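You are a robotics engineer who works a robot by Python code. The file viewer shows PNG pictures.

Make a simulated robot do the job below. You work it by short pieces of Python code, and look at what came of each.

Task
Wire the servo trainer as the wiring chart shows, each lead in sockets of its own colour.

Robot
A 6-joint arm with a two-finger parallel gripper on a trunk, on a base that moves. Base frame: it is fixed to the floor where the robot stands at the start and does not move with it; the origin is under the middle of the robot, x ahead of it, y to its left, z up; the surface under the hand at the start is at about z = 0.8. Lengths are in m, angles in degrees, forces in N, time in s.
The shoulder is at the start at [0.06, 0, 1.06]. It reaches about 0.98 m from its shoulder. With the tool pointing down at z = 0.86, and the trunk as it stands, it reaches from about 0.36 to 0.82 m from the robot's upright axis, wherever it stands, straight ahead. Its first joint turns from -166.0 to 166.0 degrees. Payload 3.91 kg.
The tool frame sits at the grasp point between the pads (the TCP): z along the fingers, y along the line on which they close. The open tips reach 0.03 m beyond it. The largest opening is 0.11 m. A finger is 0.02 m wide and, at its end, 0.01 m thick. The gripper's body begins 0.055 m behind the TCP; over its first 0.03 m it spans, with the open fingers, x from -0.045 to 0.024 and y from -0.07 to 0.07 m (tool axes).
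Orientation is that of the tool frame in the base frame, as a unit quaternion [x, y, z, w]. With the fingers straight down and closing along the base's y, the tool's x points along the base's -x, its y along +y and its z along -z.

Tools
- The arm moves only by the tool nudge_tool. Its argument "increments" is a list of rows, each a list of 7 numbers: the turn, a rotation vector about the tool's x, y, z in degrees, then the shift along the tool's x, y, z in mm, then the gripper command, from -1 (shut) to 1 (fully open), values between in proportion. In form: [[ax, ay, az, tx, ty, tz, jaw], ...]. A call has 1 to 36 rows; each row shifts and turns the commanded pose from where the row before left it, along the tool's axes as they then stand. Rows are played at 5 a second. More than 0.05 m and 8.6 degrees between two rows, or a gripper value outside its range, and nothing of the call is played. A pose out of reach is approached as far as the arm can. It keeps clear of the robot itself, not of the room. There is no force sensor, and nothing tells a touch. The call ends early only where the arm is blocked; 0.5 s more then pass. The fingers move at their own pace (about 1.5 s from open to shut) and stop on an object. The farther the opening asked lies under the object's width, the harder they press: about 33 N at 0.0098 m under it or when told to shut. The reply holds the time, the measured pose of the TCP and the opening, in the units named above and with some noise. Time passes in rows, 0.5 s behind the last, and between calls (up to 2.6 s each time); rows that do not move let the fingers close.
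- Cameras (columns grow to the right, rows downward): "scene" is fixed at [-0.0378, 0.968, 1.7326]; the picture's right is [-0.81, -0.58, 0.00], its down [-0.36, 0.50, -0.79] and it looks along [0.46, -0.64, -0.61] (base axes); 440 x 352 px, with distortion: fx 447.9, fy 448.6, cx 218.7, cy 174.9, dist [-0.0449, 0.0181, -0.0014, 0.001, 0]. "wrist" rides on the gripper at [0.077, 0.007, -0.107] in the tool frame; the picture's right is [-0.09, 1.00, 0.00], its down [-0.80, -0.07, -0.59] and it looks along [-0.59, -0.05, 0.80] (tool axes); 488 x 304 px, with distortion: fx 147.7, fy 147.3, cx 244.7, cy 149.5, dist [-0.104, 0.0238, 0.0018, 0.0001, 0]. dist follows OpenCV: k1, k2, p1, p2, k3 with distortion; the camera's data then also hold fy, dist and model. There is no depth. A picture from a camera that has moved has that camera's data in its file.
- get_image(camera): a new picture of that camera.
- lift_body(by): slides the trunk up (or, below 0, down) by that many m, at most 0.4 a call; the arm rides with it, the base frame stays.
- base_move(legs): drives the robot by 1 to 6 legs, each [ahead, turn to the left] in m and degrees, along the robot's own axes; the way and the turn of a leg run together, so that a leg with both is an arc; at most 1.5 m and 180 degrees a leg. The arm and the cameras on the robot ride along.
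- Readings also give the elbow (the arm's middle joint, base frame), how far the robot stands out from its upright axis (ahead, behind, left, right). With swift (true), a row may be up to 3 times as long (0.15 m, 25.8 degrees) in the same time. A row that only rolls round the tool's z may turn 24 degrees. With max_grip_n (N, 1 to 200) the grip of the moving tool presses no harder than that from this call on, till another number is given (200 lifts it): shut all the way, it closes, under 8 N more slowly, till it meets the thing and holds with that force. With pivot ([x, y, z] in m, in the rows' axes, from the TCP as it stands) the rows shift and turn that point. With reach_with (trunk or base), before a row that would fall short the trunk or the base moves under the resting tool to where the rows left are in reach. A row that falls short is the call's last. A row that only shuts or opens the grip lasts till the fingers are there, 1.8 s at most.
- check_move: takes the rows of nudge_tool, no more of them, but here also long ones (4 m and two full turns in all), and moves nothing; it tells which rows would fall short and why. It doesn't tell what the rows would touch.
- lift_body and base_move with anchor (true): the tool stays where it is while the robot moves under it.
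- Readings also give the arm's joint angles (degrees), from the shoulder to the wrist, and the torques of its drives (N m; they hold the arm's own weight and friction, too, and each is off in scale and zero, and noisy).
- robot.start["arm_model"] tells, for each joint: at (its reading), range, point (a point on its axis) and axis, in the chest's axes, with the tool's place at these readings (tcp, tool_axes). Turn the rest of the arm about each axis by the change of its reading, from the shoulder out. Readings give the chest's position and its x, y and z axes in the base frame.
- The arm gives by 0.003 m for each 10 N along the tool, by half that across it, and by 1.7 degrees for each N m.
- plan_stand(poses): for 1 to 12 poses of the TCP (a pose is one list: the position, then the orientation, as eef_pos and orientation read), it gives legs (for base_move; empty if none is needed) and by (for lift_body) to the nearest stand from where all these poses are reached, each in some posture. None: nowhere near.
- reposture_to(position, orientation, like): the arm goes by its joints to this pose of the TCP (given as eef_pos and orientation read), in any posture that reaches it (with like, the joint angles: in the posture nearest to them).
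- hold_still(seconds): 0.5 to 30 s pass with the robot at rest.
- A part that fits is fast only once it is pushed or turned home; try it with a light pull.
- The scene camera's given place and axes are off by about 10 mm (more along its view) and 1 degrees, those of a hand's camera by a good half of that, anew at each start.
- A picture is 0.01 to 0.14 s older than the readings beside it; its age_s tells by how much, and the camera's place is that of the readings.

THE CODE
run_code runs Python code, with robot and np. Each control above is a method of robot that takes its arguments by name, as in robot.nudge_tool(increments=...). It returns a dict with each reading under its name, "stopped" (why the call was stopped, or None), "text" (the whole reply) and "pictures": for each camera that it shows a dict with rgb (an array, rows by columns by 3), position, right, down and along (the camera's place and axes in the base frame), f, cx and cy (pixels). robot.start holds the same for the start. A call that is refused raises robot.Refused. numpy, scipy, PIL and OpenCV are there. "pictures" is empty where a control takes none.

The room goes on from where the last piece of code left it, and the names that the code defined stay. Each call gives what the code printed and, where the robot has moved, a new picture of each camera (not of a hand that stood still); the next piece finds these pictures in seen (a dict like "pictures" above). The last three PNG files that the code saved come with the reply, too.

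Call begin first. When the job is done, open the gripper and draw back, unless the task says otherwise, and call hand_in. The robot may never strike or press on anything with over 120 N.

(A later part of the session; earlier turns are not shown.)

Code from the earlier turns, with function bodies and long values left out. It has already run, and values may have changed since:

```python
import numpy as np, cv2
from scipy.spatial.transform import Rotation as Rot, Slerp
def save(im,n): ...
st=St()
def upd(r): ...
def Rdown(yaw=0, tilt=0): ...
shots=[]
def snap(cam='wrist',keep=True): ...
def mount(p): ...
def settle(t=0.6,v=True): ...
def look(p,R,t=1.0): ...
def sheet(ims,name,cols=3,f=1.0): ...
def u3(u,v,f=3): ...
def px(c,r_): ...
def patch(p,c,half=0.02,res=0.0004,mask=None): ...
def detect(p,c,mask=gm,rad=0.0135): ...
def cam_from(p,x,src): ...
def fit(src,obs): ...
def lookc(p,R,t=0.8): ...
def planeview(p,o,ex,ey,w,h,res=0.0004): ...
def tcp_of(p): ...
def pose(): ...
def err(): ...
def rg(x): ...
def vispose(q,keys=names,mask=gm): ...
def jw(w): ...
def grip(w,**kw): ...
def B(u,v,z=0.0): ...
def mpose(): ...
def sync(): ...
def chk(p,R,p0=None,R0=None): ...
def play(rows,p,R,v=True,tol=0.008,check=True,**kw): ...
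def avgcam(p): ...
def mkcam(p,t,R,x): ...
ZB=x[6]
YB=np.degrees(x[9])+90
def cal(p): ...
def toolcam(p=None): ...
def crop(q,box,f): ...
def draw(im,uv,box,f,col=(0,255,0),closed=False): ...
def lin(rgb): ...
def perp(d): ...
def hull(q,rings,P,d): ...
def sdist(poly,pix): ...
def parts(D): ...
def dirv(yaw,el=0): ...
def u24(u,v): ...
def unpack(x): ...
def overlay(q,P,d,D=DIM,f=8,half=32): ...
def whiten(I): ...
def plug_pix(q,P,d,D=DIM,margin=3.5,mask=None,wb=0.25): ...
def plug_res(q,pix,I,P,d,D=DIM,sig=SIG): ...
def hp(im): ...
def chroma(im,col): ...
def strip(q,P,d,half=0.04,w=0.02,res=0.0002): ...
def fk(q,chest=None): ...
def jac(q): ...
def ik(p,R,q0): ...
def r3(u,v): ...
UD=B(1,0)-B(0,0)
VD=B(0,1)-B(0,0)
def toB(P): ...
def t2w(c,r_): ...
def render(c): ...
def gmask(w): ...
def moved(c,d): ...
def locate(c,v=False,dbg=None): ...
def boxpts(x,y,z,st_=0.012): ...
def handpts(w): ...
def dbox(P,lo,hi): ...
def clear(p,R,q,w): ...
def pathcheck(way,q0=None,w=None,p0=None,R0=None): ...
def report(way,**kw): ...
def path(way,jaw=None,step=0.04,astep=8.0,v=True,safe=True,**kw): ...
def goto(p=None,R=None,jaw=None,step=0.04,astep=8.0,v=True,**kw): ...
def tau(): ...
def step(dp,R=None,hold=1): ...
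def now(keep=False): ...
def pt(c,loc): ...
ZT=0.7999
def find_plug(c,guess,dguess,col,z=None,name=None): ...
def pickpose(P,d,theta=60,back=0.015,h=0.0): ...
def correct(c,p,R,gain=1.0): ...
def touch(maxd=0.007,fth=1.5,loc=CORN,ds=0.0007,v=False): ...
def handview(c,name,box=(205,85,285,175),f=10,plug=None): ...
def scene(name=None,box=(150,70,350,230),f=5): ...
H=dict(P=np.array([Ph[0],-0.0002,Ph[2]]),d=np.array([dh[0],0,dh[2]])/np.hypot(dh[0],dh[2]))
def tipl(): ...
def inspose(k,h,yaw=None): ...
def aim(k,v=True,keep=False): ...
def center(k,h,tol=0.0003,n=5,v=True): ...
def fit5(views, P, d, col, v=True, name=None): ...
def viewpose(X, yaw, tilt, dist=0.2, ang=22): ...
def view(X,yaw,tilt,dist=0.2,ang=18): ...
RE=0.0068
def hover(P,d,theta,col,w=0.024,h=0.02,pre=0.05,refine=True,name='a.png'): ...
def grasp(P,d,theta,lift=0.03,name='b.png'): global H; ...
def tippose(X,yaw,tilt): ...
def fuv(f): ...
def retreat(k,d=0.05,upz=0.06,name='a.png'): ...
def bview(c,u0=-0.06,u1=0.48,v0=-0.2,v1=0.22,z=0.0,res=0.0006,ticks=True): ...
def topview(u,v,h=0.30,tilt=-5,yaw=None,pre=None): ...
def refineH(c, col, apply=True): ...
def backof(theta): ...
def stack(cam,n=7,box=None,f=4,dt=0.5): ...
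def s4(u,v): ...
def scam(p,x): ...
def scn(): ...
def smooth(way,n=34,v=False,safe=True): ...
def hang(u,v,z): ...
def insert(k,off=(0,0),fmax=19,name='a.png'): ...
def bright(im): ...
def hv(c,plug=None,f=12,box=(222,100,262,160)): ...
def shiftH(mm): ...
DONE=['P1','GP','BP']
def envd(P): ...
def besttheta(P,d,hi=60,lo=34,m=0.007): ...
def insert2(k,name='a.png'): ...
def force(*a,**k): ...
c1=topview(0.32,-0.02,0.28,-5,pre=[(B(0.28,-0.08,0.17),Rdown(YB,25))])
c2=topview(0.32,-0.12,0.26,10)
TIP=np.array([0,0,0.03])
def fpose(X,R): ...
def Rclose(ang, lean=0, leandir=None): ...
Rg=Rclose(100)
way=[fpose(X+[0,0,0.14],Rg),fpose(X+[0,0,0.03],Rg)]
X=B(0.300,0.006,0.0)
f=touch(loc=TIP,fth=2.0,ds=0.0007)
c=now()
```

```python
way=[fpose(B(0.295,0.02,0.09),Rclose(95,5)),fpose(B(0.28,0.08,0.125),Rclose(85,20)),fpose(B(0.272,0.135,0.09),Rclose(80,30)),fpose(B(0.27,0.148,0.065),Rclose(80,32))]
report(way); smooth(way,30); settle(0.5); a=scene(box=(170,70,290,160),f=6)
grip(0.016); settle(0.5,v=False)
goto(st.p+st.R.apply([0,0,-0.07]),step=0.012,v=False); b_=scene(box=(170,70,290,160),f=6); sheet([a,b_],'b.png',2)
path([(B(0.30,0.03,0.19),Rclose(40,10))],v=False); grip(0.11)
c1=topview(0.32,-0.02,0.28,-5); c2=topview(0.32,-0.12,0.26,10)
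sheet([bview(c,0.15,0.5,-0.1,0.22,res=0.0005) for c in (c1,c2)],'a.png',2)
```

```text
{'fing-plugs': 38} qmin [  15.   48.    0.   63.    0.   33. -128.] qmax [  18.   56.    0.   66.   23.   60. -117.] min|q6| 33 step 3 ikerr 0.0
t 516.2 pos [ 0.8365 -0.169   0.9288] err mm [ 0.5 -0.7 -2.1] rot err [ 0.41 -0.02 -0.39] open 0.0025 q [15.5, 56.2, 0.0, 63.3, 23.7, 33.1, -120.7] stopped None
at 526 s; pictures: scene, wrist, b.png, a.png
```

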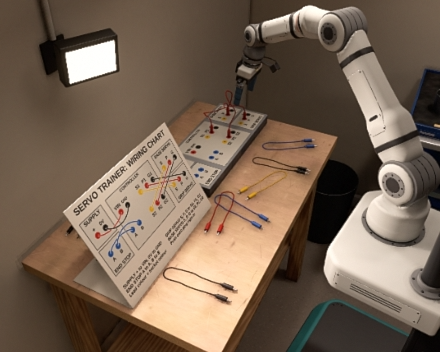

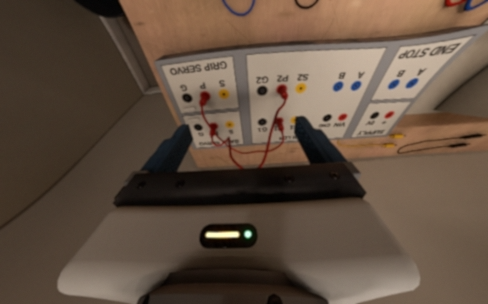

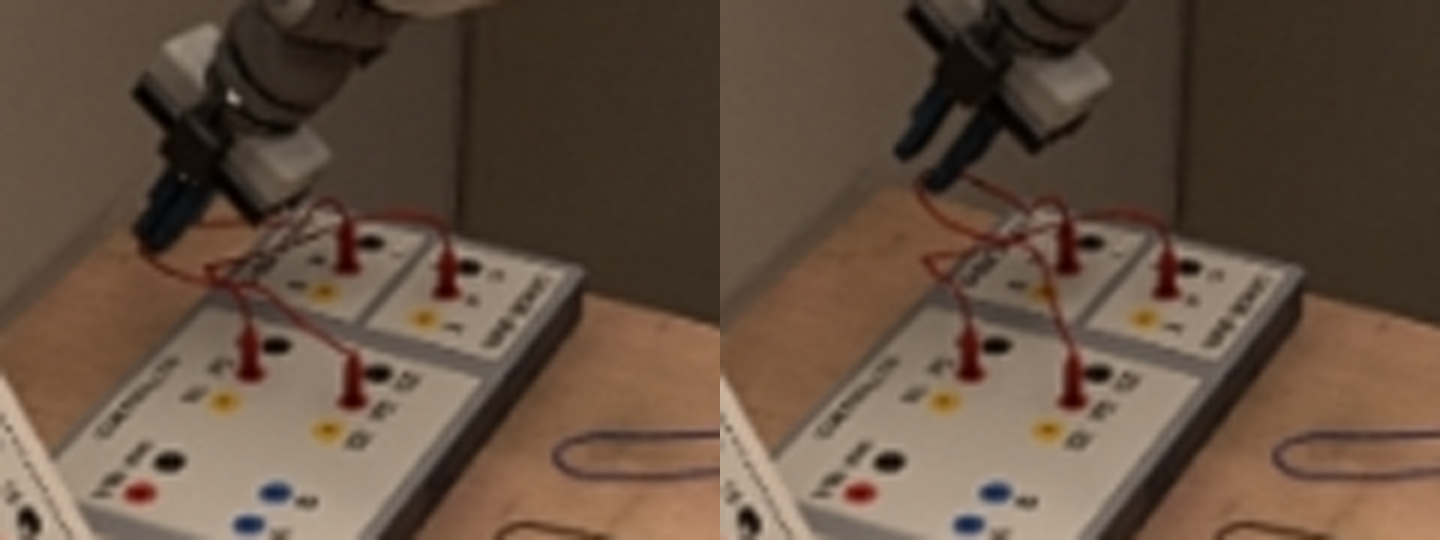

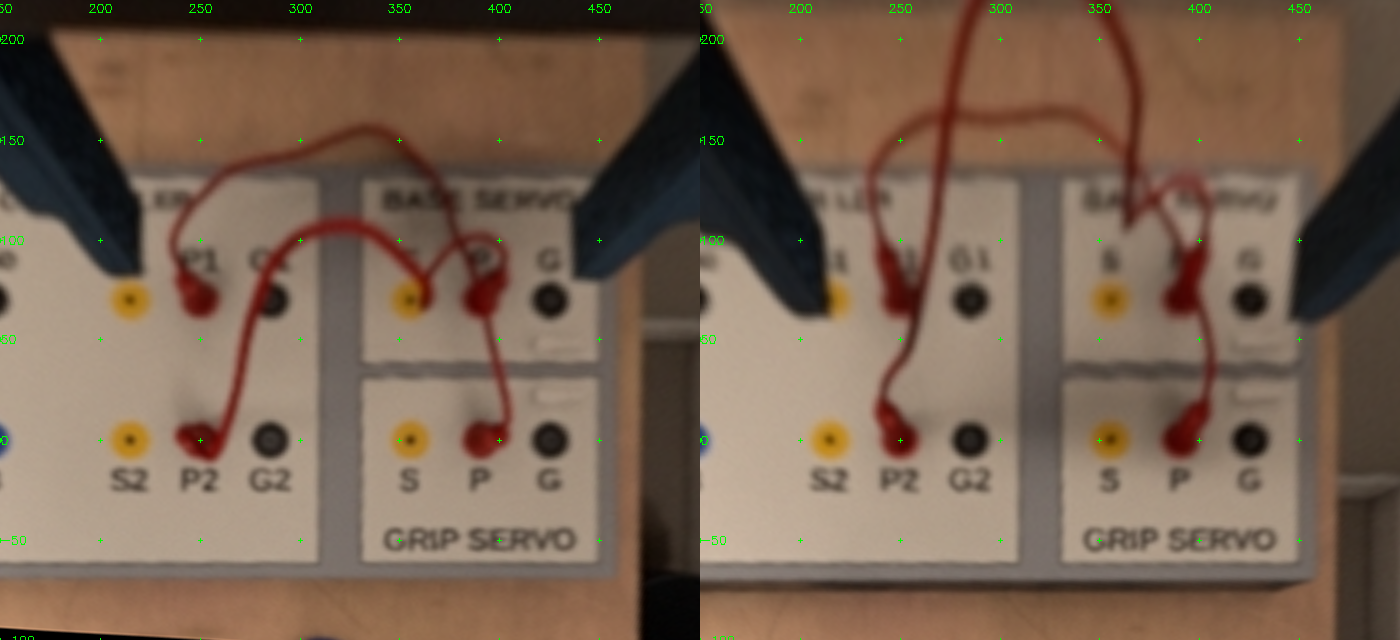

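```python
path([(B(0.25,-0.2,0.15),Rdown(YB,0))],v=False)
c=view(np.array([0.42,-0.185,0.806]),YB,-5,dist=0.2,ang=16)
Pa,da=find_plug(c,(0.405,-0.173),(-1,-0.2),'black',z=ZT+RE); Pb,db=find_plug(c,(0.41,-0.195),(-1,-0.15),'black',z=ZT+RE)
print(toB(Pa),toB(Pb))
save(bview(c,0.13,0.33,-0.33,-0.13,z=-0.035,res=0.00025),'a.png')
```

```text
plug front [ 0.397  -0.178   0.8067] dir -165.3 score 0.88
plug front [ 0.4012 -0.1966  0.8067] dir -168.5 score 0.86
[ 0.212938   -0.30335097 -0.03372162] [ 0.2319414  -0.30203208 -0.03372162]
at 530 s; pictures: scene, wrist, a.png
```

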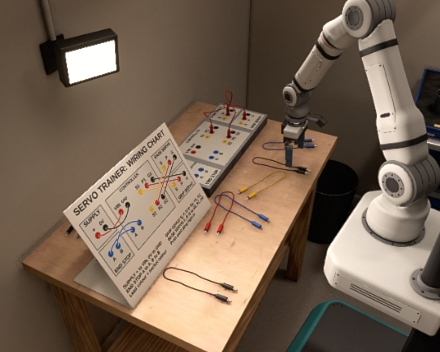

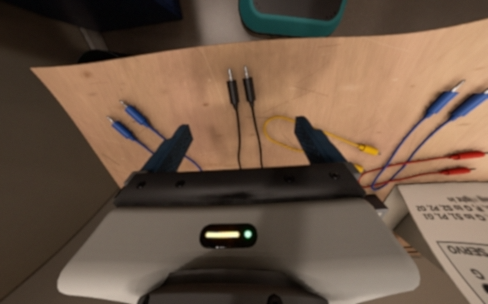

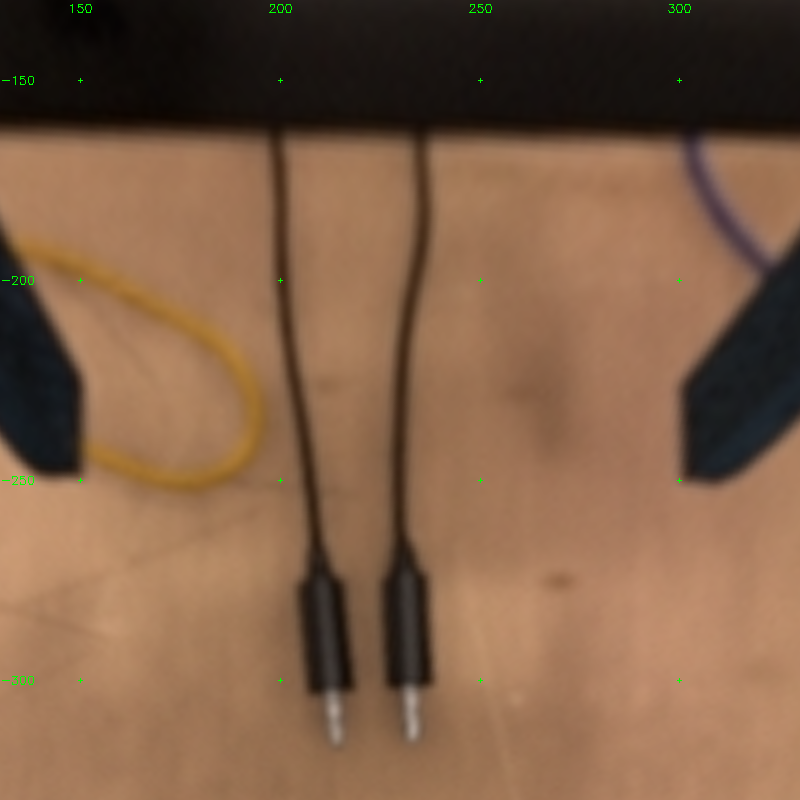

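```python
ZTB=ZT-ZB
def pinch(X,R,w=0.013,up_=0.05,close=0.0006):
    way=[fpose(X+[0,0,up_],R),fpose(X+[0,0,0.02],R)]
    path(way[:1],jaw=jw(w),v=False); path(way[1:],step=0.02,v=False); settle(0.6,v=False)
    c=now(); correct(c,*fpose(X+[0,0,0.012],R)); c=now(); correct(c,*fpose(X+[0,0,0.008],R),0.7); c=now(); im=handview(c,None,f=6)
    correct(c,*fpose(X+[0,0,0.0025],R),1.0)
    f=touch(loc=TIP,fth=2.0,ds=0.0007); c=now(); print('touch',f,toB(pt(c,TIP)))
    if f is None or pt(c,TIP)[2]>X[2]+0.0015: raise RuntimeError('odd touch')
    grip(close); settle(0.5,v=False); print('open',st.last['opening']); return im
X=B(0.230,-0.254,ZTB); a=pinch(X,Rdown(YB+1,0),w=0.012)
path([(st.p+[0,0,0.003],st.R),(st.p+[0,0,0.003]+UD*0.025+VD*0.004,st.R),(st.p+[0,0,0.0015]+UD*0.025+VD*0.004,st.R)],step=0.006,v=False)
grip(0.014); goto(st.p+[0,0,0.03],step=0.015,v=False)
c=view(np.array([0.42,-0.195,0.806]),YB,-5,dist=0.2,ang=16)
Pa,da=find_plug(c,(0.408,-0.175),(-1,-0.2),'black',z=ZT+RE); Pb,db=find_plug(c,B(0.255,-0.285)[:2],(-1,-0.15),'black',z=ZT+RE)
save(np.hstack([a,bview(c,0.17,0.305,-0.33,-0.195,z=-0.035,res=0.00025)[:540]]),'a.png')
```

```text
touch [-0.59101903  0.68003065  4.17714118] [ 0.22884205 -0.25454701 -0.04096953]
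open 0.0021
plug front [ 0.3971 -0.1775  0.8067] dir -165.6 score 0.88
plug front [ 0.4115 -0.2179  0.8067] dir -171.2 score 0.86
at 543 s; pictures: scene, wrist, a.png
```

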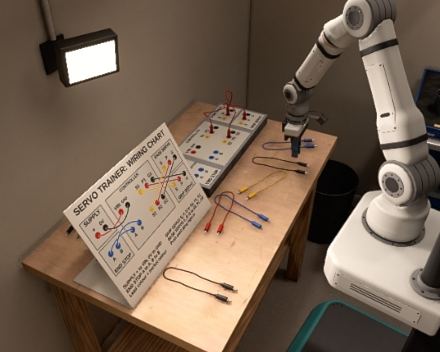

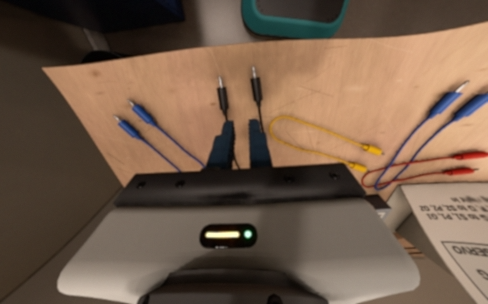

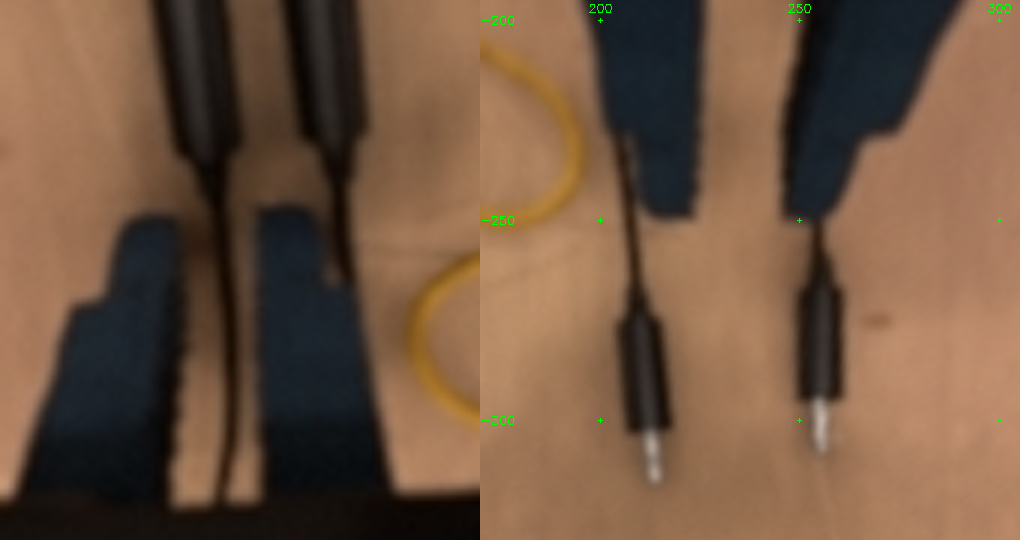

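```python
th=besttheta(Pa,da)
P2,d2=hover(Pa,da,th,'black',w=0.022)
assert np.linalg.norm(P2-Pa)<0.004
grasp((P2+Pa)/2,d2,th); refineH(shots[-1],'black',apply=False)
```

```text
theta 60 {'body-table': 12, 'fing-table': -1} [ 13.  58.   0.  96. -23.  84. -12.]
plug front [ 0.3958 -0.1785  0.8067] dir -165.0 score 0.75
shift mm [-1.3 -1.   0. ]
{'body-table': 12, 'fing-table': -1} qmin [ 13.  56.   0.  96. -24.  84. -13.] qmax [ 13.  58.   0.  96. -23.  85. -12.] min|q6| 84 step 1 ikerr 0.0001
touch [ 0.1 -2.1  3.1] corner [ 0.4093 -0.174   0.8   ]
open 0.0105
{'P': array([ 0.00303192, -0.0002    ,  0.03900912]), 'd': array([0.49887196, 0.        , 0.8666757 ])}
open 0.0105
front edge shift mm -2.8
at 554 s; pictures: scene, wrist, a.png, b.png
```

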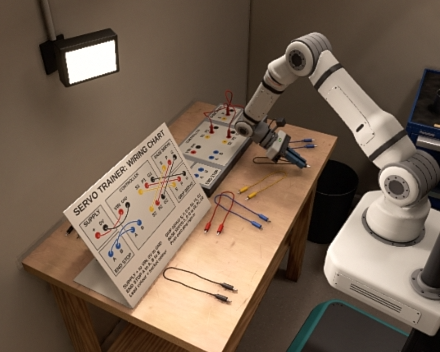

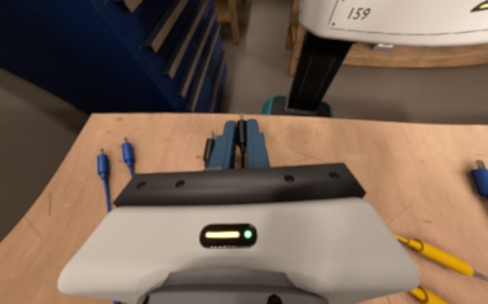

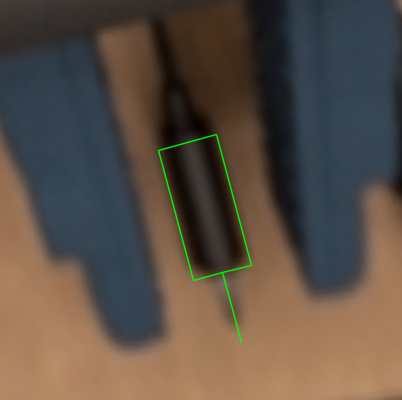

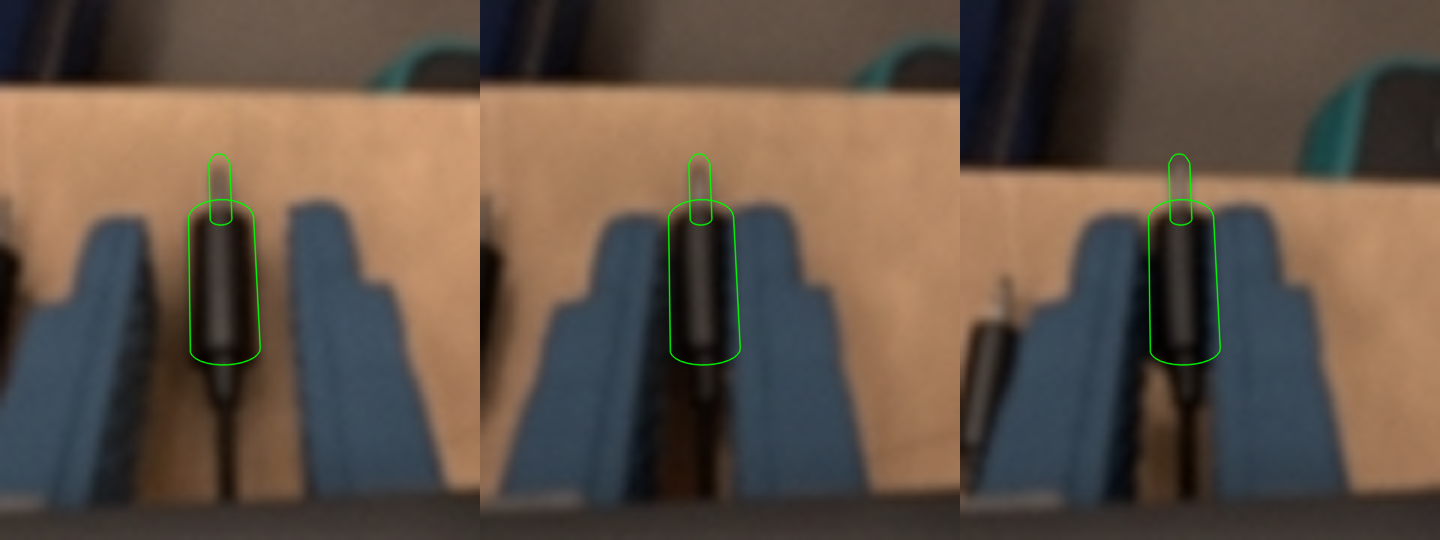

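```python
H['P']=H['P']-H['d']*0.001
al=np.degrees(np.arctan2(H['d'][0],H['d'][2]))
way=[tippose(B(0.20,-0.29,0.08),YB,-35),tippose(B(0.185,-0.2,0.13),YB-20,5),tippose(B(0.215,-0.09,0.085),YB-20,al)]
report(way); smooth(way,32); settle(0.5,v=False); a=scene(box=(170,70,320,190),f=4.8)
way=[tippose(B(0.27,-0.05,0.05),YB-15,al),tippose(B(0.293,-0.025,0.025),YB-8,al)]
report(way); smooth(way,18); settle(0.5,v=False); b_=scene(box=(170,70,320,190),f=4.8)
sheet([a,b_],'b.png',2); c,e=aim('G1'); handview(c,'a.png',box=(110,10,380,175),f=4,plug=(H['P'],H['d']))
```

```text
{} qmin [ 13.  15.   0.  98. -24.   9. -18.] qmax [ 17.  54.   0. 119.  14.  85.  -7.] min|q6| 9 step 6 ikerr 0.0001
{'fing-plugs': 33} qmin [ 16.  23.   0. 101.  14.  10. -63.] qmax [ 23.  39.   0. 118.  43.  17. -17.] min|q6| 10 step 10 ikerr 0.0
tip-sock u,v,z mm [  7.37 -93.25  22.83] n 25 rms 0.07 axis [0.2 0.1]
at 566 s; pictures: scene, wrist, b.png, a.png
```

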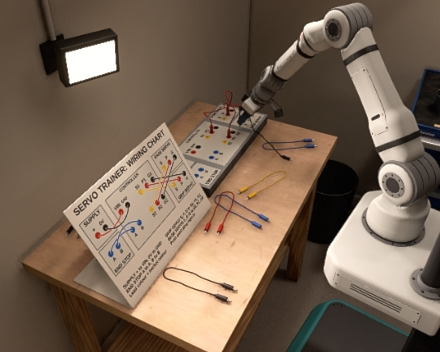

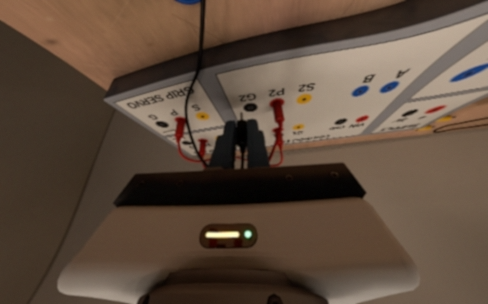

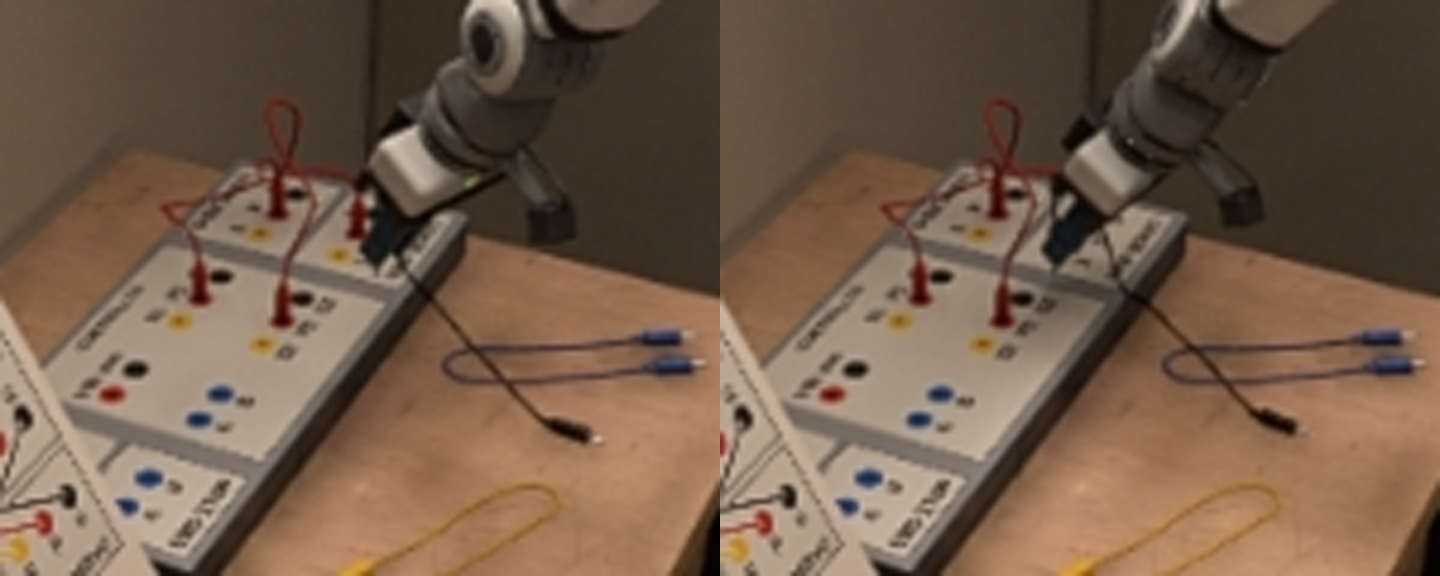

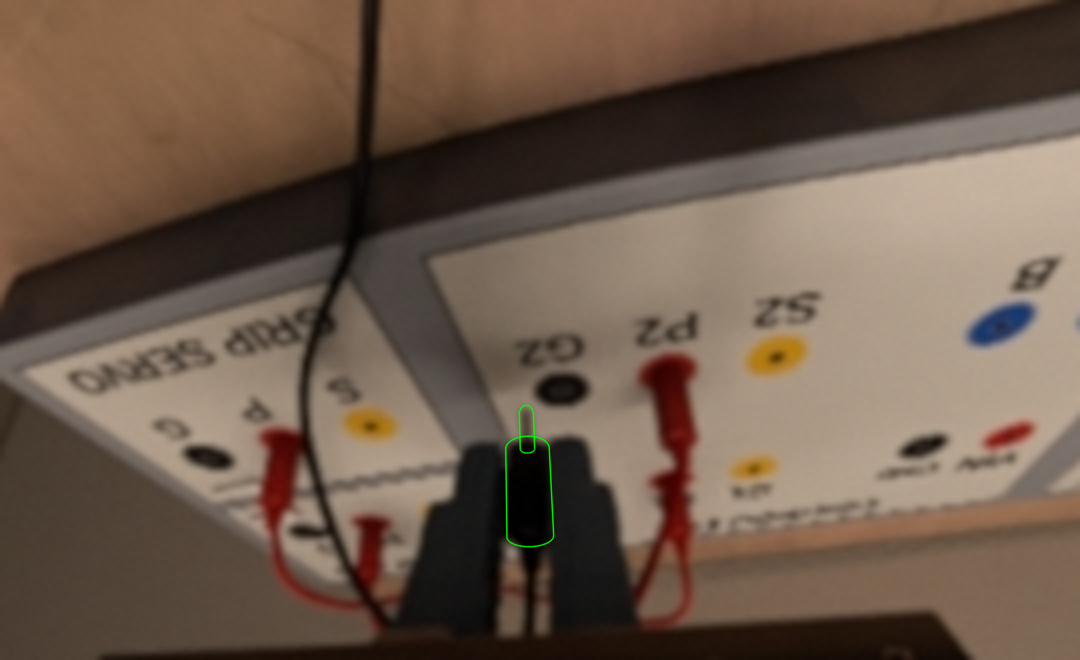

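```python
t0=tau()
way=[tippose(B(0.293,0.0,0.018),YB,al),tippose(B(0.291,0.05,0.018),YB+3,al),inspose('G1',0.017,YB+3)]
report(way); smooth(way,30); settle(0.5,v=False); print(fuv(force(t0)))
scene('b.png',box=(170,70,320,190),f=6); c,e=aim('G1'); handview(c,'a.png',box=(110,10,380,175),f=4,plug=(H['P'],H['d']))
```

```text
{'fing-board': 35, 'fing-plugs': 17} qmin [ 20.  39.   0.  80.  33.  17. -69.] qmax [ 23.  50.   0. 101.  44.  28. -58.] min|q6| 17 step 4 ikerr 0.0
[ 0.4  1.4 -4.4]
tip-sock u,v,z mm [ 0.79  1.31 14.66] n 17 rms 0.11 axis [0.  0.1]
at 572 s; pictures: scene, wrist, b.png, a.png
```

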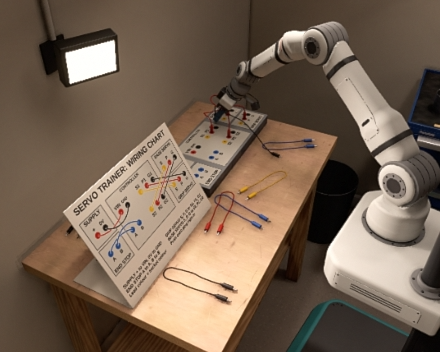

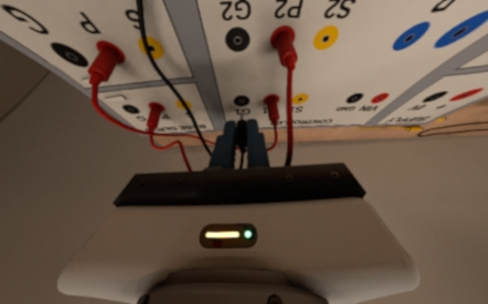

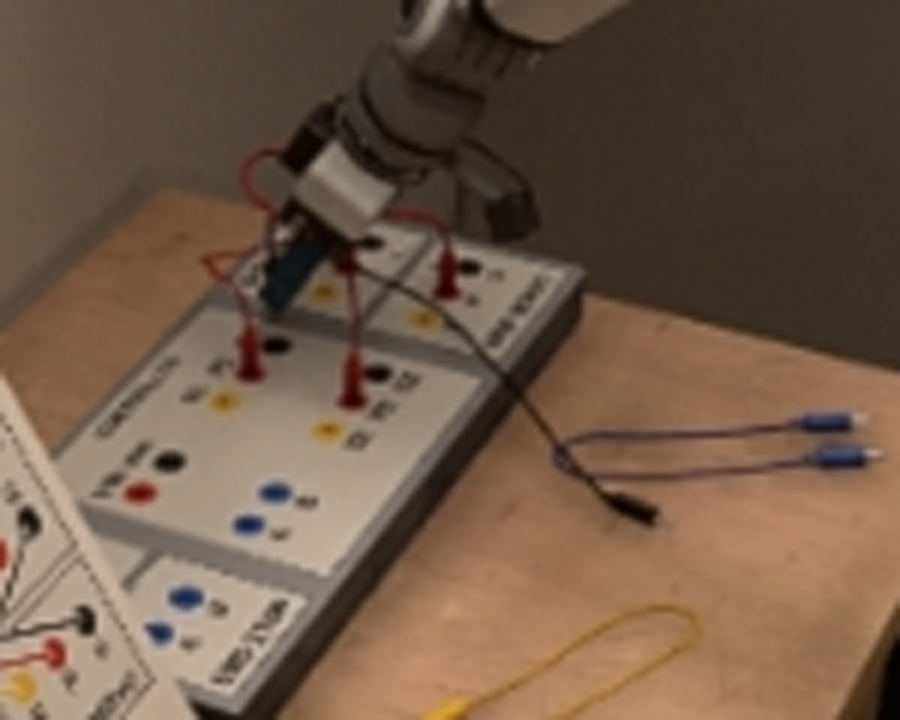

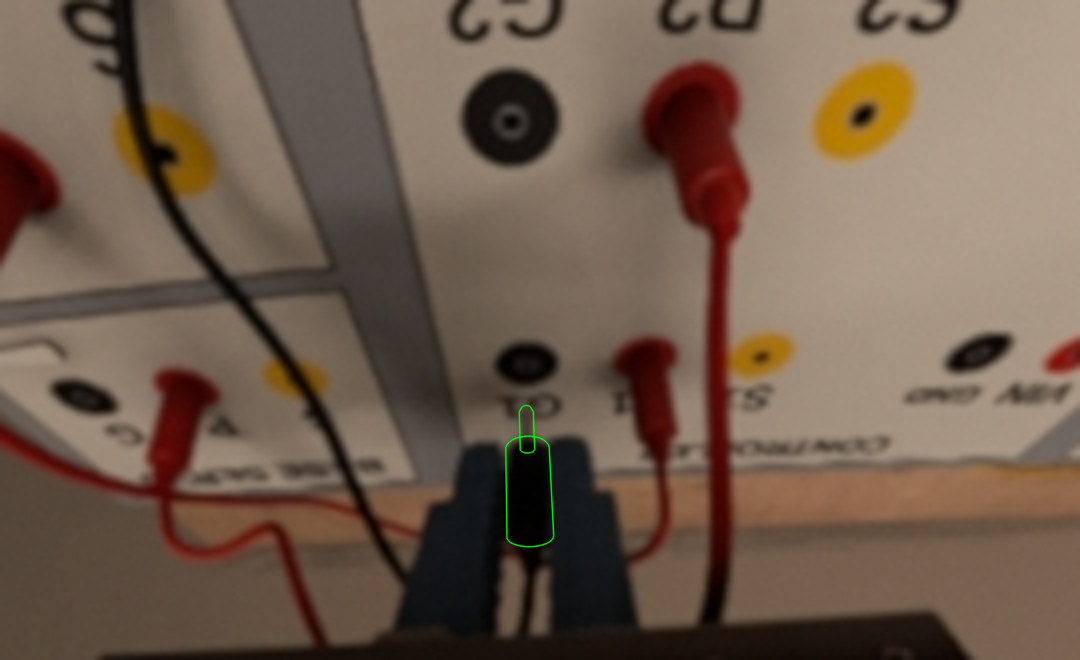

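```python
r=insert2('G1')
if r=='home':
    retreat('G1',d=0.07,upz=0,name='c.png')
    path([(st.p-VD*0.09+[0,0,0.02],st.R)],step=0.015,v=False); scene('b.png',box=(170,70,320,190),f=6)
```

```text
-0.6,0.0,2.0:0 -0.1,-0.4,1.1:-0 -0.1,0.1,-0.6:0 -0.5,0.0,-1.0:-0 0.1,-0.6,-2.3:-0 0.2,-0.4,-2.4:1 0.0,0.2,-3.5:0 0.0,0.2,-3.9:1 -0.1,0.2,-4.2:2 0.0,0.2,-5.0:2 0.0,0.2,-7.1:2 0.1,0.2,-8.1:2 0.1,0.2,-8.9:3 0.1,0.2,-9.6:6 0.0,0.3,-9.9:8 0.1,0.3,-10.7:9 0.0,0.2,-13.6:8 0.1,0.2,-14.9:7 0.1,0.3,-14.9:10 0.1,0.3,-14.9:11 0.1,0.3,-15.0:15 0.1,0.3,-15.0:16 0.1,0.3,-15.0:18 0.1,0.3,-15.0:21
G1 home F [ 0.9 -2.  20.6] n 9 axis [1. 0.] open 0.0105
eased [ 2.3 -0.8  0.6] -14.97
tip-sock u,v,z mm [ -0.84   2.15 -15.21] n 10 rms 0.07 axis [-0.1  0. ]
F [-0.  -0.9  1.9]
at 603 s; pictures: scene, wrist, a.png, c.png, b.png
```

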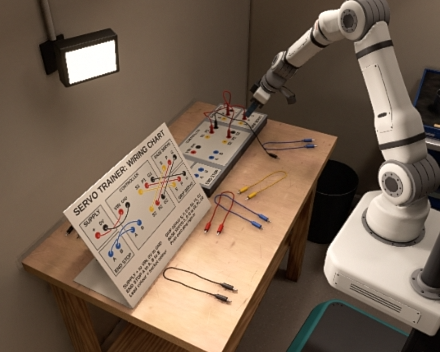

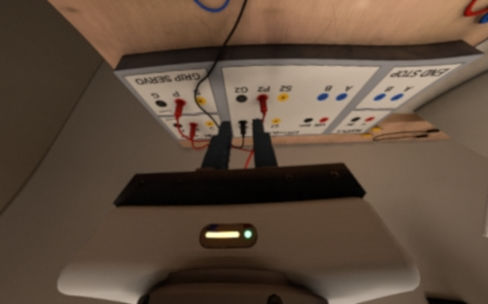

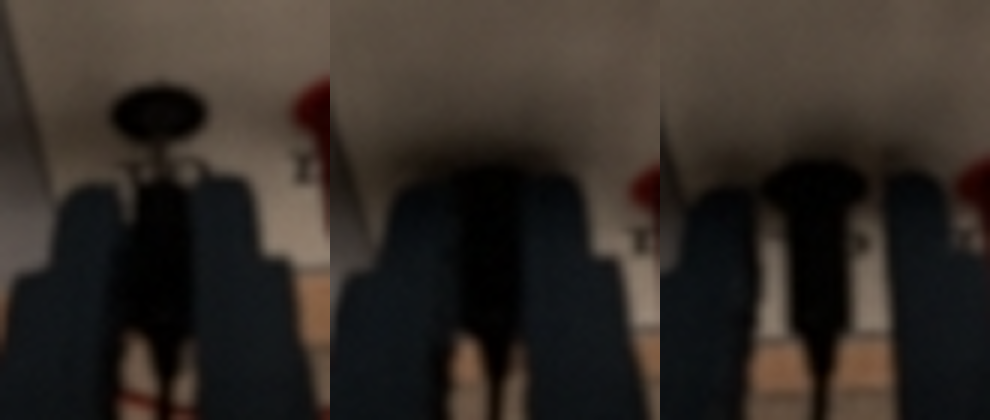

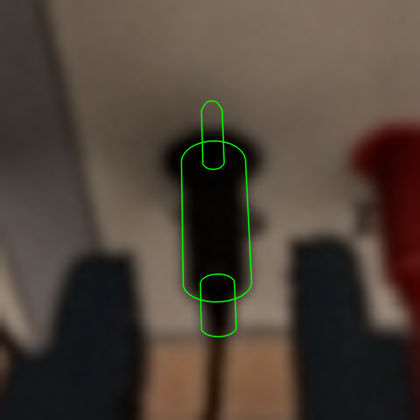

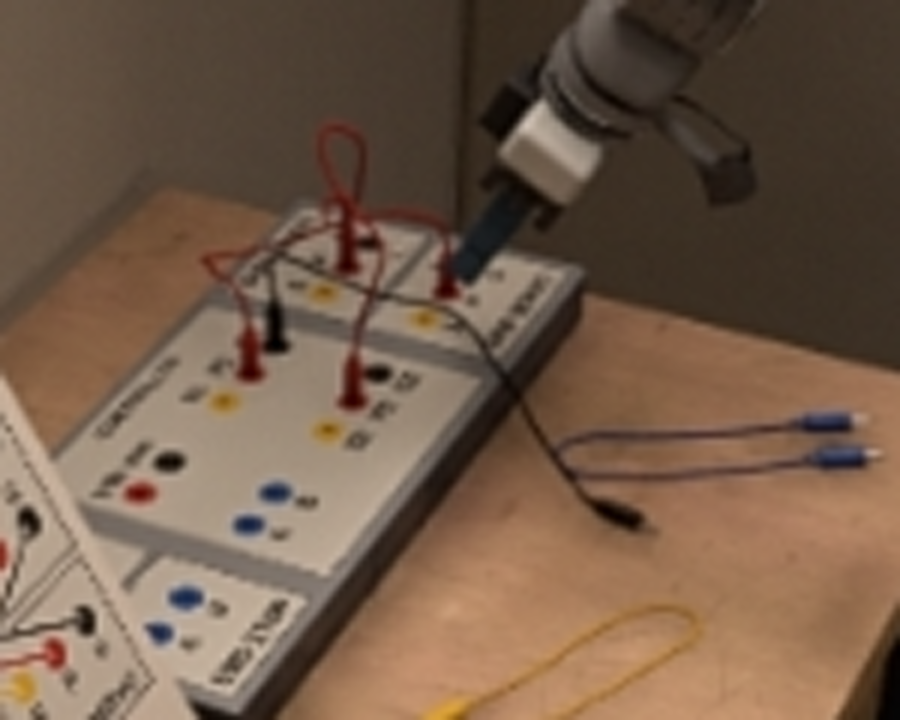

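```python
path([(B(0.28,-0.14,0.16),Rdown(YB,10))],v=False)
c=topview(0.27,-0.18,0.20,0)
P,d=find_plug(c,B(0.262,-0.155)[:2],-VD-0.3*UD,'black',z=ZT+RE,name='a.png')
V=[c,view(P-d*0.013,np.degrees(np.arctan2(-d[1],-d[0]))-75,22,dist=0.22)]
P5,d5=fit5(V,P,d,'black',name='b.png')
save(bview(c,0.17,0.37,-0.22,-0.05,z=-0.035,res=0.0004),'c.png')
```

```text
plug front [ 0.5206 -0.201   0.8067] dir 176.7 score 0.87
fit5 front [ 0.5209 -0.2008  0.8047] mid z 0.8045 yaw 175.8 el 0.9 rms 0.89
at 609 s; pictures: scene, wrist, a.png, b.png, c.png
```

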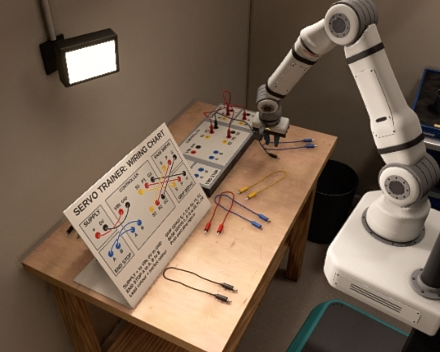

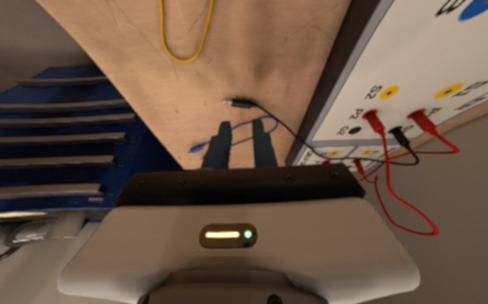

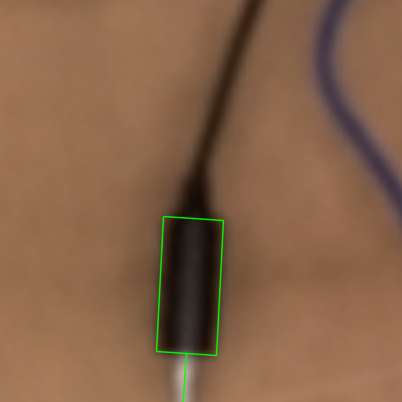

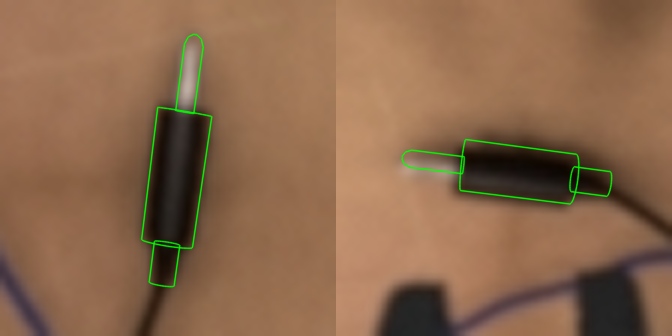

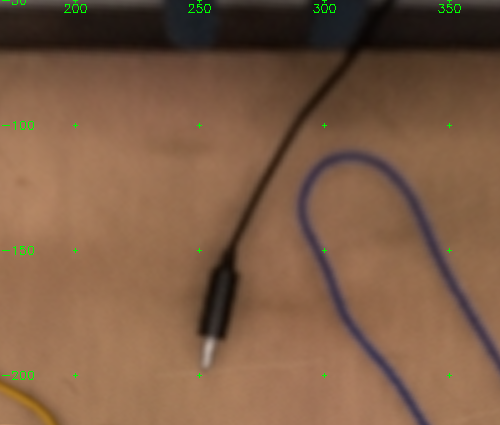

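```python
path([(B(0.26,-0.2,0.13),Rdown(YB-10,0))],v=False)
def pick(P,d,col,hi=60,w=0.022,th=None,ax=-0.0008):
    th=besttheta(P,d,hi) if th is None else th
    P2,d2=hover(P,d,th,col,w=w)
    assert np.linalg.norm(P2-P)<0.005 and d2@d>0.99
    grasp((P2+P)/2,d2,th); refineH(shots[-1],col,apply=False); H['P']=H['P']+H['d']*ax
    global al; al=np.degrees(np.arctan2(H['d'][0],H['d'][2]))
pick(P,d,'black')
```

```text
theta 42 {'body-table': 39, 'fing-table': -1, 'body-board': 7} [ 19.  62.   0.  72. -10.  87. -11.]
plug front [ 0.5185 -0.2009  0.8067] dir 176.8 score 0.71
shift mm [-2.   0.2  0. ]
{'body-table': 39, 'fing-table': -1, 'body-board': 8} qmin [ 18.  61.   0.  72. -10.  87. -11.] qmax [ 19.  62.   0.  72. -10.  89. -11.] min|q6| 87 step 1 ikerr 0.0001
touch [-0.6 -0.1  1.5] corner [ 0.5392 -0.2015  0.8003]
open 0.011
{'P': array([ 0.00935778, -0.0002    ,  0.03832802]), 'd': array([0.74197953, 0.        , 0.67042254])}
open 0.011
front edge shift mm -1.2
at 621 s; pictures: scene, wrist, a.png, b.png
```

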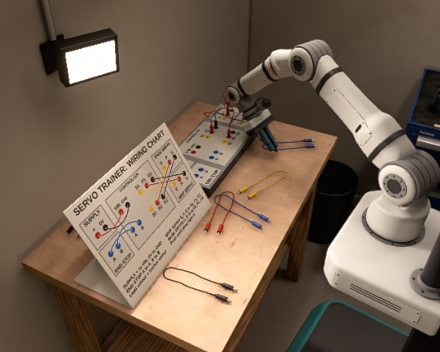

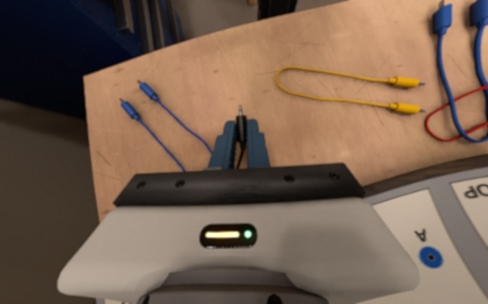

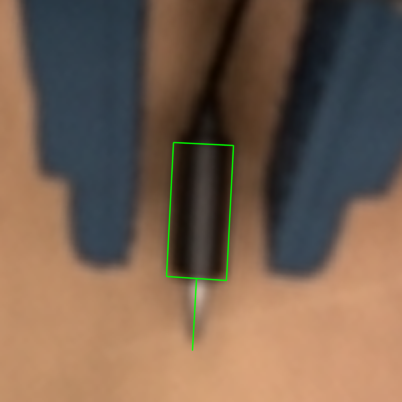

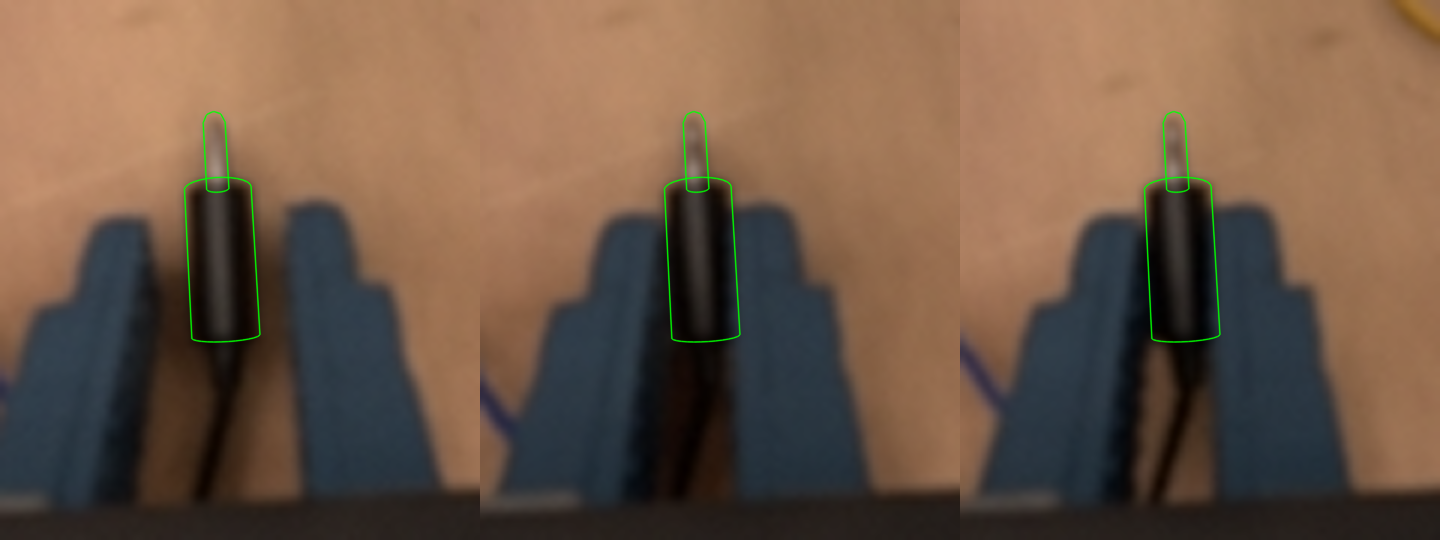

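```python
way=[tippose(B(0.29,-0.15,0.09),YB,-20),tippose(B(0.35,-0.08,0.19),YB,15),tippose(B(0.435,-0.005,0.20),YB,35),tippose(B(0.45,0.06,0.14),YB+5,al)]
report(way); smooth(way,36); settle(0.5,v=False); a=scene(box=(180,40,300,160),f=6)
way=[tippose(B(0.445,0.055,0.06),YB+5,al),tippose(B(0.432,0.012,0.03),YB+5,al),inspose('GG',0.02,YB+5)]
report(way); smooth(way,26); settle(0.5,v=False); b_=scene(box=(180,40,300,160),f=6)
sheet([a,b_],'b.png',2); c,e=aim('GG'); handview(c,'a.png',box=(170,50,400,175),f=5,plug=(H['P'],H['d']))
```

```text
{} qmin [ 18.  32.   0.  63. -11.  44. -82.] qmax [ 35.  59.   0.  79.  54.  89. -11.] min|q6| 44 step 5 ikerr 0.0
{'fing-board': 39, 'fing-plugs': 18} qmin [  35.   51.    0.   63.   54.   37. -112.] qmax [ 37.  56.   0.  83.  75.  44. -82.] min|q6| 37 step 5 ikerr 0.0
tip-sock u,v,z mm [-1.03  2.23 17.81] n 15 rms 0.18 axis [-0.2  0.1]
at 635 s; pictures: scene, wrist, b.png, a.png
```

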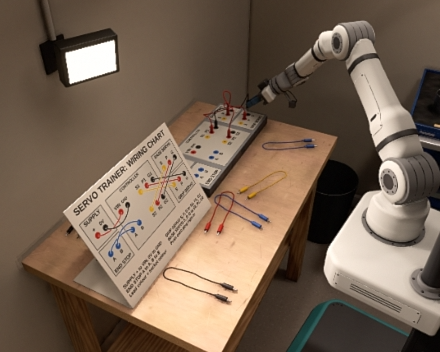

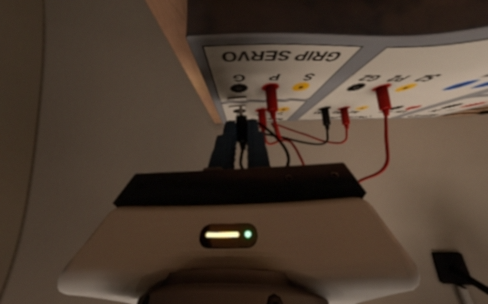

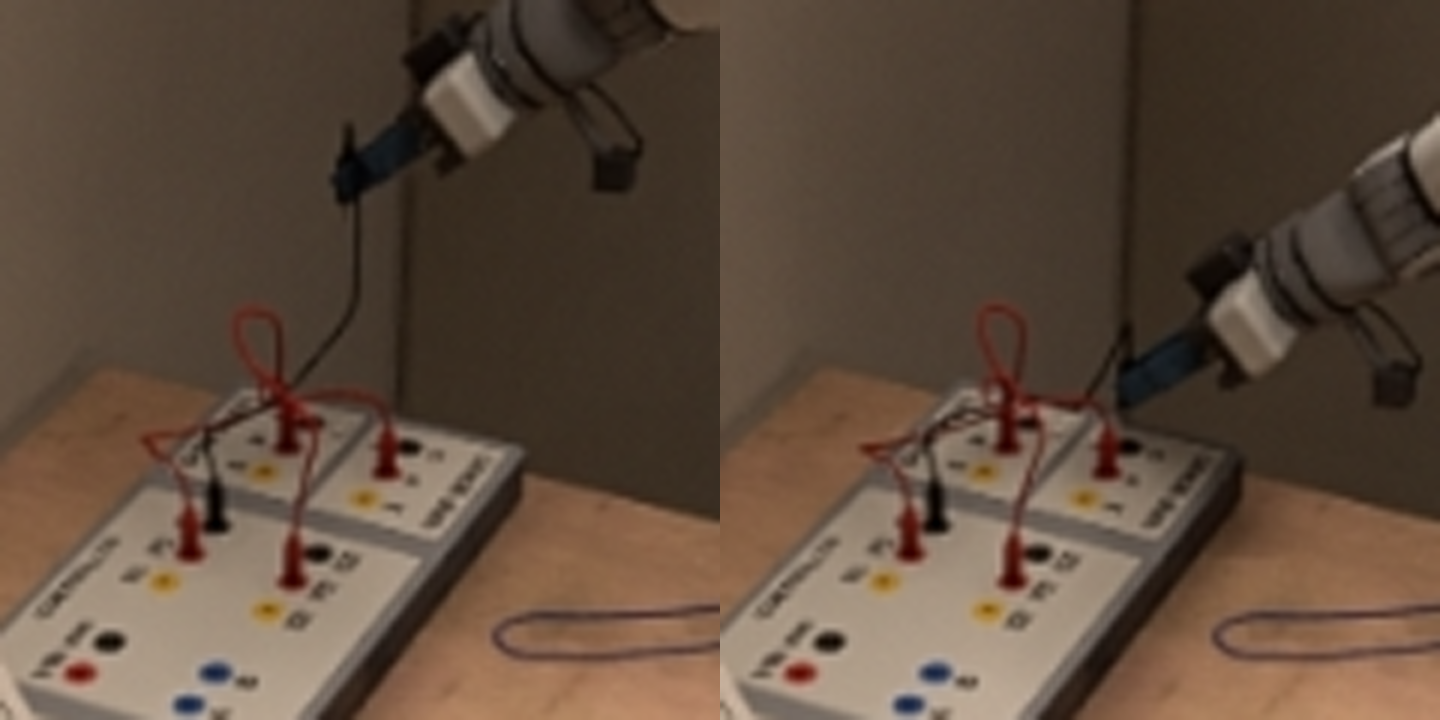

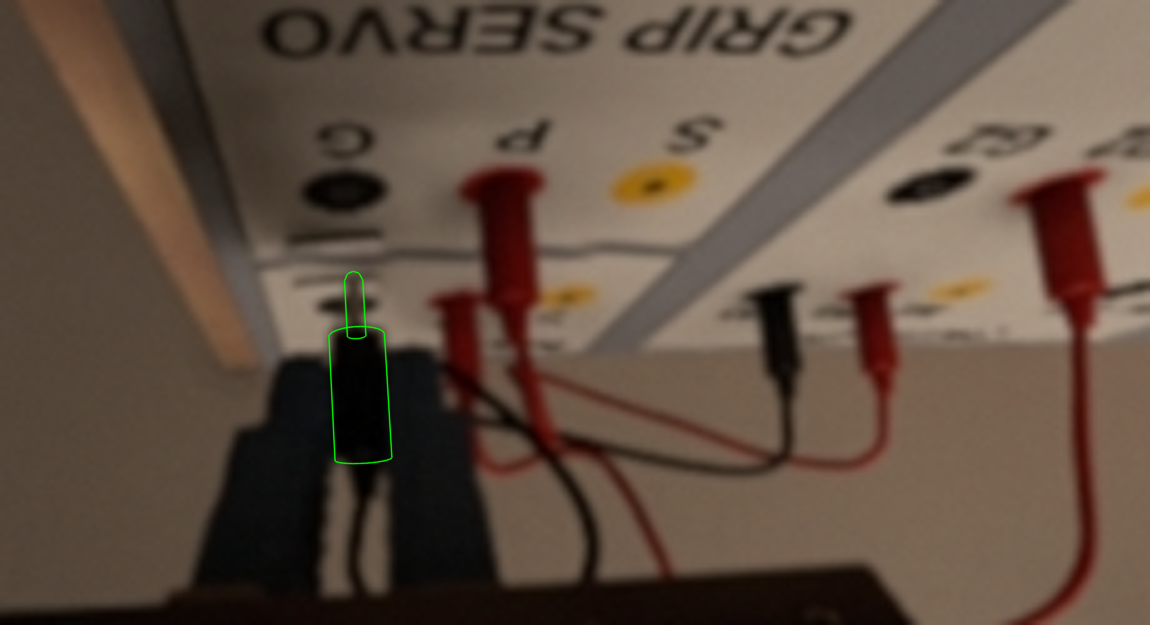

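```python
r=insert2('GG')
def survey(u,name='a.png',u0=None):
    grip(0.11); c1=topview(u,-0.01,0.32,-5); c2=topview(u,-0.13,0.28,8); u0=u-0.17 if u0 is None else u0
    sheet([bview(c,u0,u0+0.35,-0.1,0.22,res=0.0005) for c in (c1,c2)],name,2); return c1,c2
if r=='home':
    retreat('GG',d=0.07,upz=0.04,name=None)
    path([(B(0.38,-0.13,0.20),Rdown(YB,20))],v=False)
    c1,c2=survey(0.32,'b.png'); scene('c.png',box=(180,80,290,160),f=8)
```

```text
-0.4,-0.1,2.6:-0 -0.5,0.1,1.1:-1 -0.3,0.1,0.6:-0 0.6,0.9,-1.0:-1 0.4,-0.8,-1.1:-1 -0.3,0.4,-2.4:-0 -0.2,0.4,-3.1:0 -0.2,0.4,-3.1:1 -0.2,0.4,-3.9:2 0.0,0.2,-4.6:2 0.0,0.1,-4.6:3 -0.2,0.4,-7.0:2 -0.1,0.3,-7.9:3 -0.2,0.4,-8.5:6 -0.1,0.3,-9.3:7 -0.0,0.4,-10.2:9 -0.2,0.6,-13.7:8 0.1,0.3,-14.0:9 -0.0,0.4,-14.2:10 0.1,0.2,-14.0:12 0.0,0.5,-14.2:15 0.2,0.3,-14.1:17 -0.0,0.7,-14.3:19
GG home F [-3.   4.9 19.2] n 7 axis [1.2 0.3] open 0.0109
eased [-0.4 -0.2 -1.1] -14.01
tip-sock u,v,z mm [  0.09   0.5  -13.33] n 9 rms 0.24 axis [-0.2  0.1]
F [ 0.2 -0.1  0.5]
Traceback (most recent call last):
  File "code74", line 4, in survey
    grip(0.11); c1=topview(u,-0.01,0.32,-5); c2=topview(u,-0.13,0.28,8); u0=u-0.17 if u0 is None else u0
                   ~~~~~~~^^^^^^^^^^^^^^^^^
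  File "code39", line 12, in topview
    path((pre or [])+[(p,R)],v=False,step=0.035); settle(0.6,v=False); return locate(now(True))
    ~~~~^^^^^^^^^^^^^^^^^^^^^^^^^^^^^^^^^^^^^^^^
  File "code23", line 53, in path
    return play(rows,p0,R0,v=v,**kw)
  File "code14", line 16, in play
    raise RuntimeError('unreachable: '+c['text'])
RuntimeError: unreachable: would fall short: row 6 (row 6: the arm is stretched; short by 0.011 m and 1.0 degrees; the last pose is in reach with the trunk moved by 0.05 m; with reach_with the robot looks for a place from which the rows are in reach)
at 661 s; pictures: scene, wrist, a.png
```

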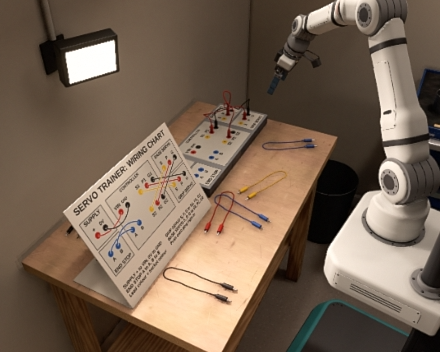

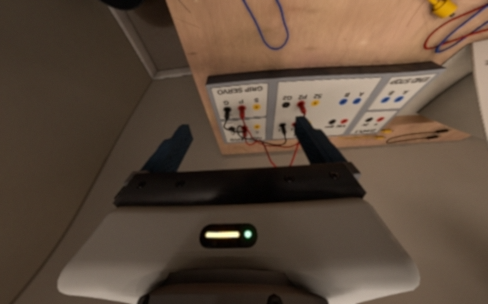

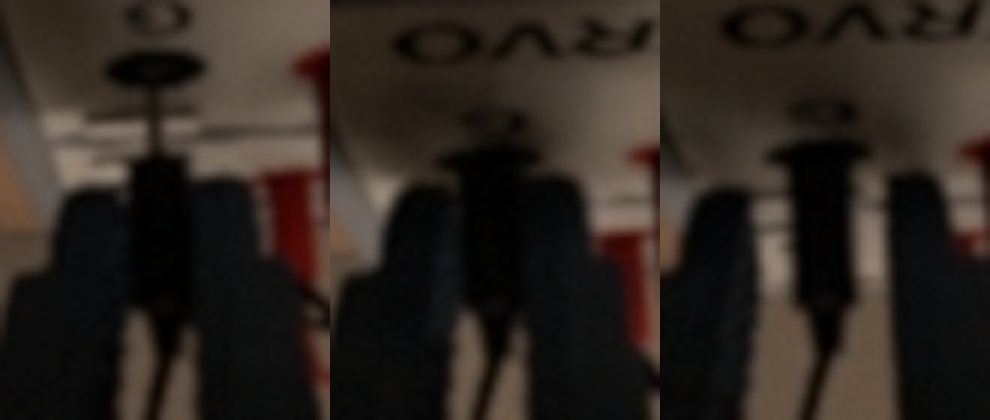

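```python
def survey(u,name='a.png',u0=None):
    grip(0.11); c1=topview(u,-0.02,0.31,0); c2=topview(u,-0.13,0.28,10); u0=u-0.17 if u0 is None else u0
    sheet([bview(c,u0,u0+0.35,-0.1,0.22,res=0.0005) for c in (c1,c2)],name,2); return c1,c2
c1,c2=survey(0.33,'b.png'); scene('c.png',box=(180,80,290,160),f=8); print(DONE)
```

```text
['P1', 'GP', 'BP', 'P2', 'G1', 'GG']
at 665 s; pictures: scene, wrist, b.png, c.png
```

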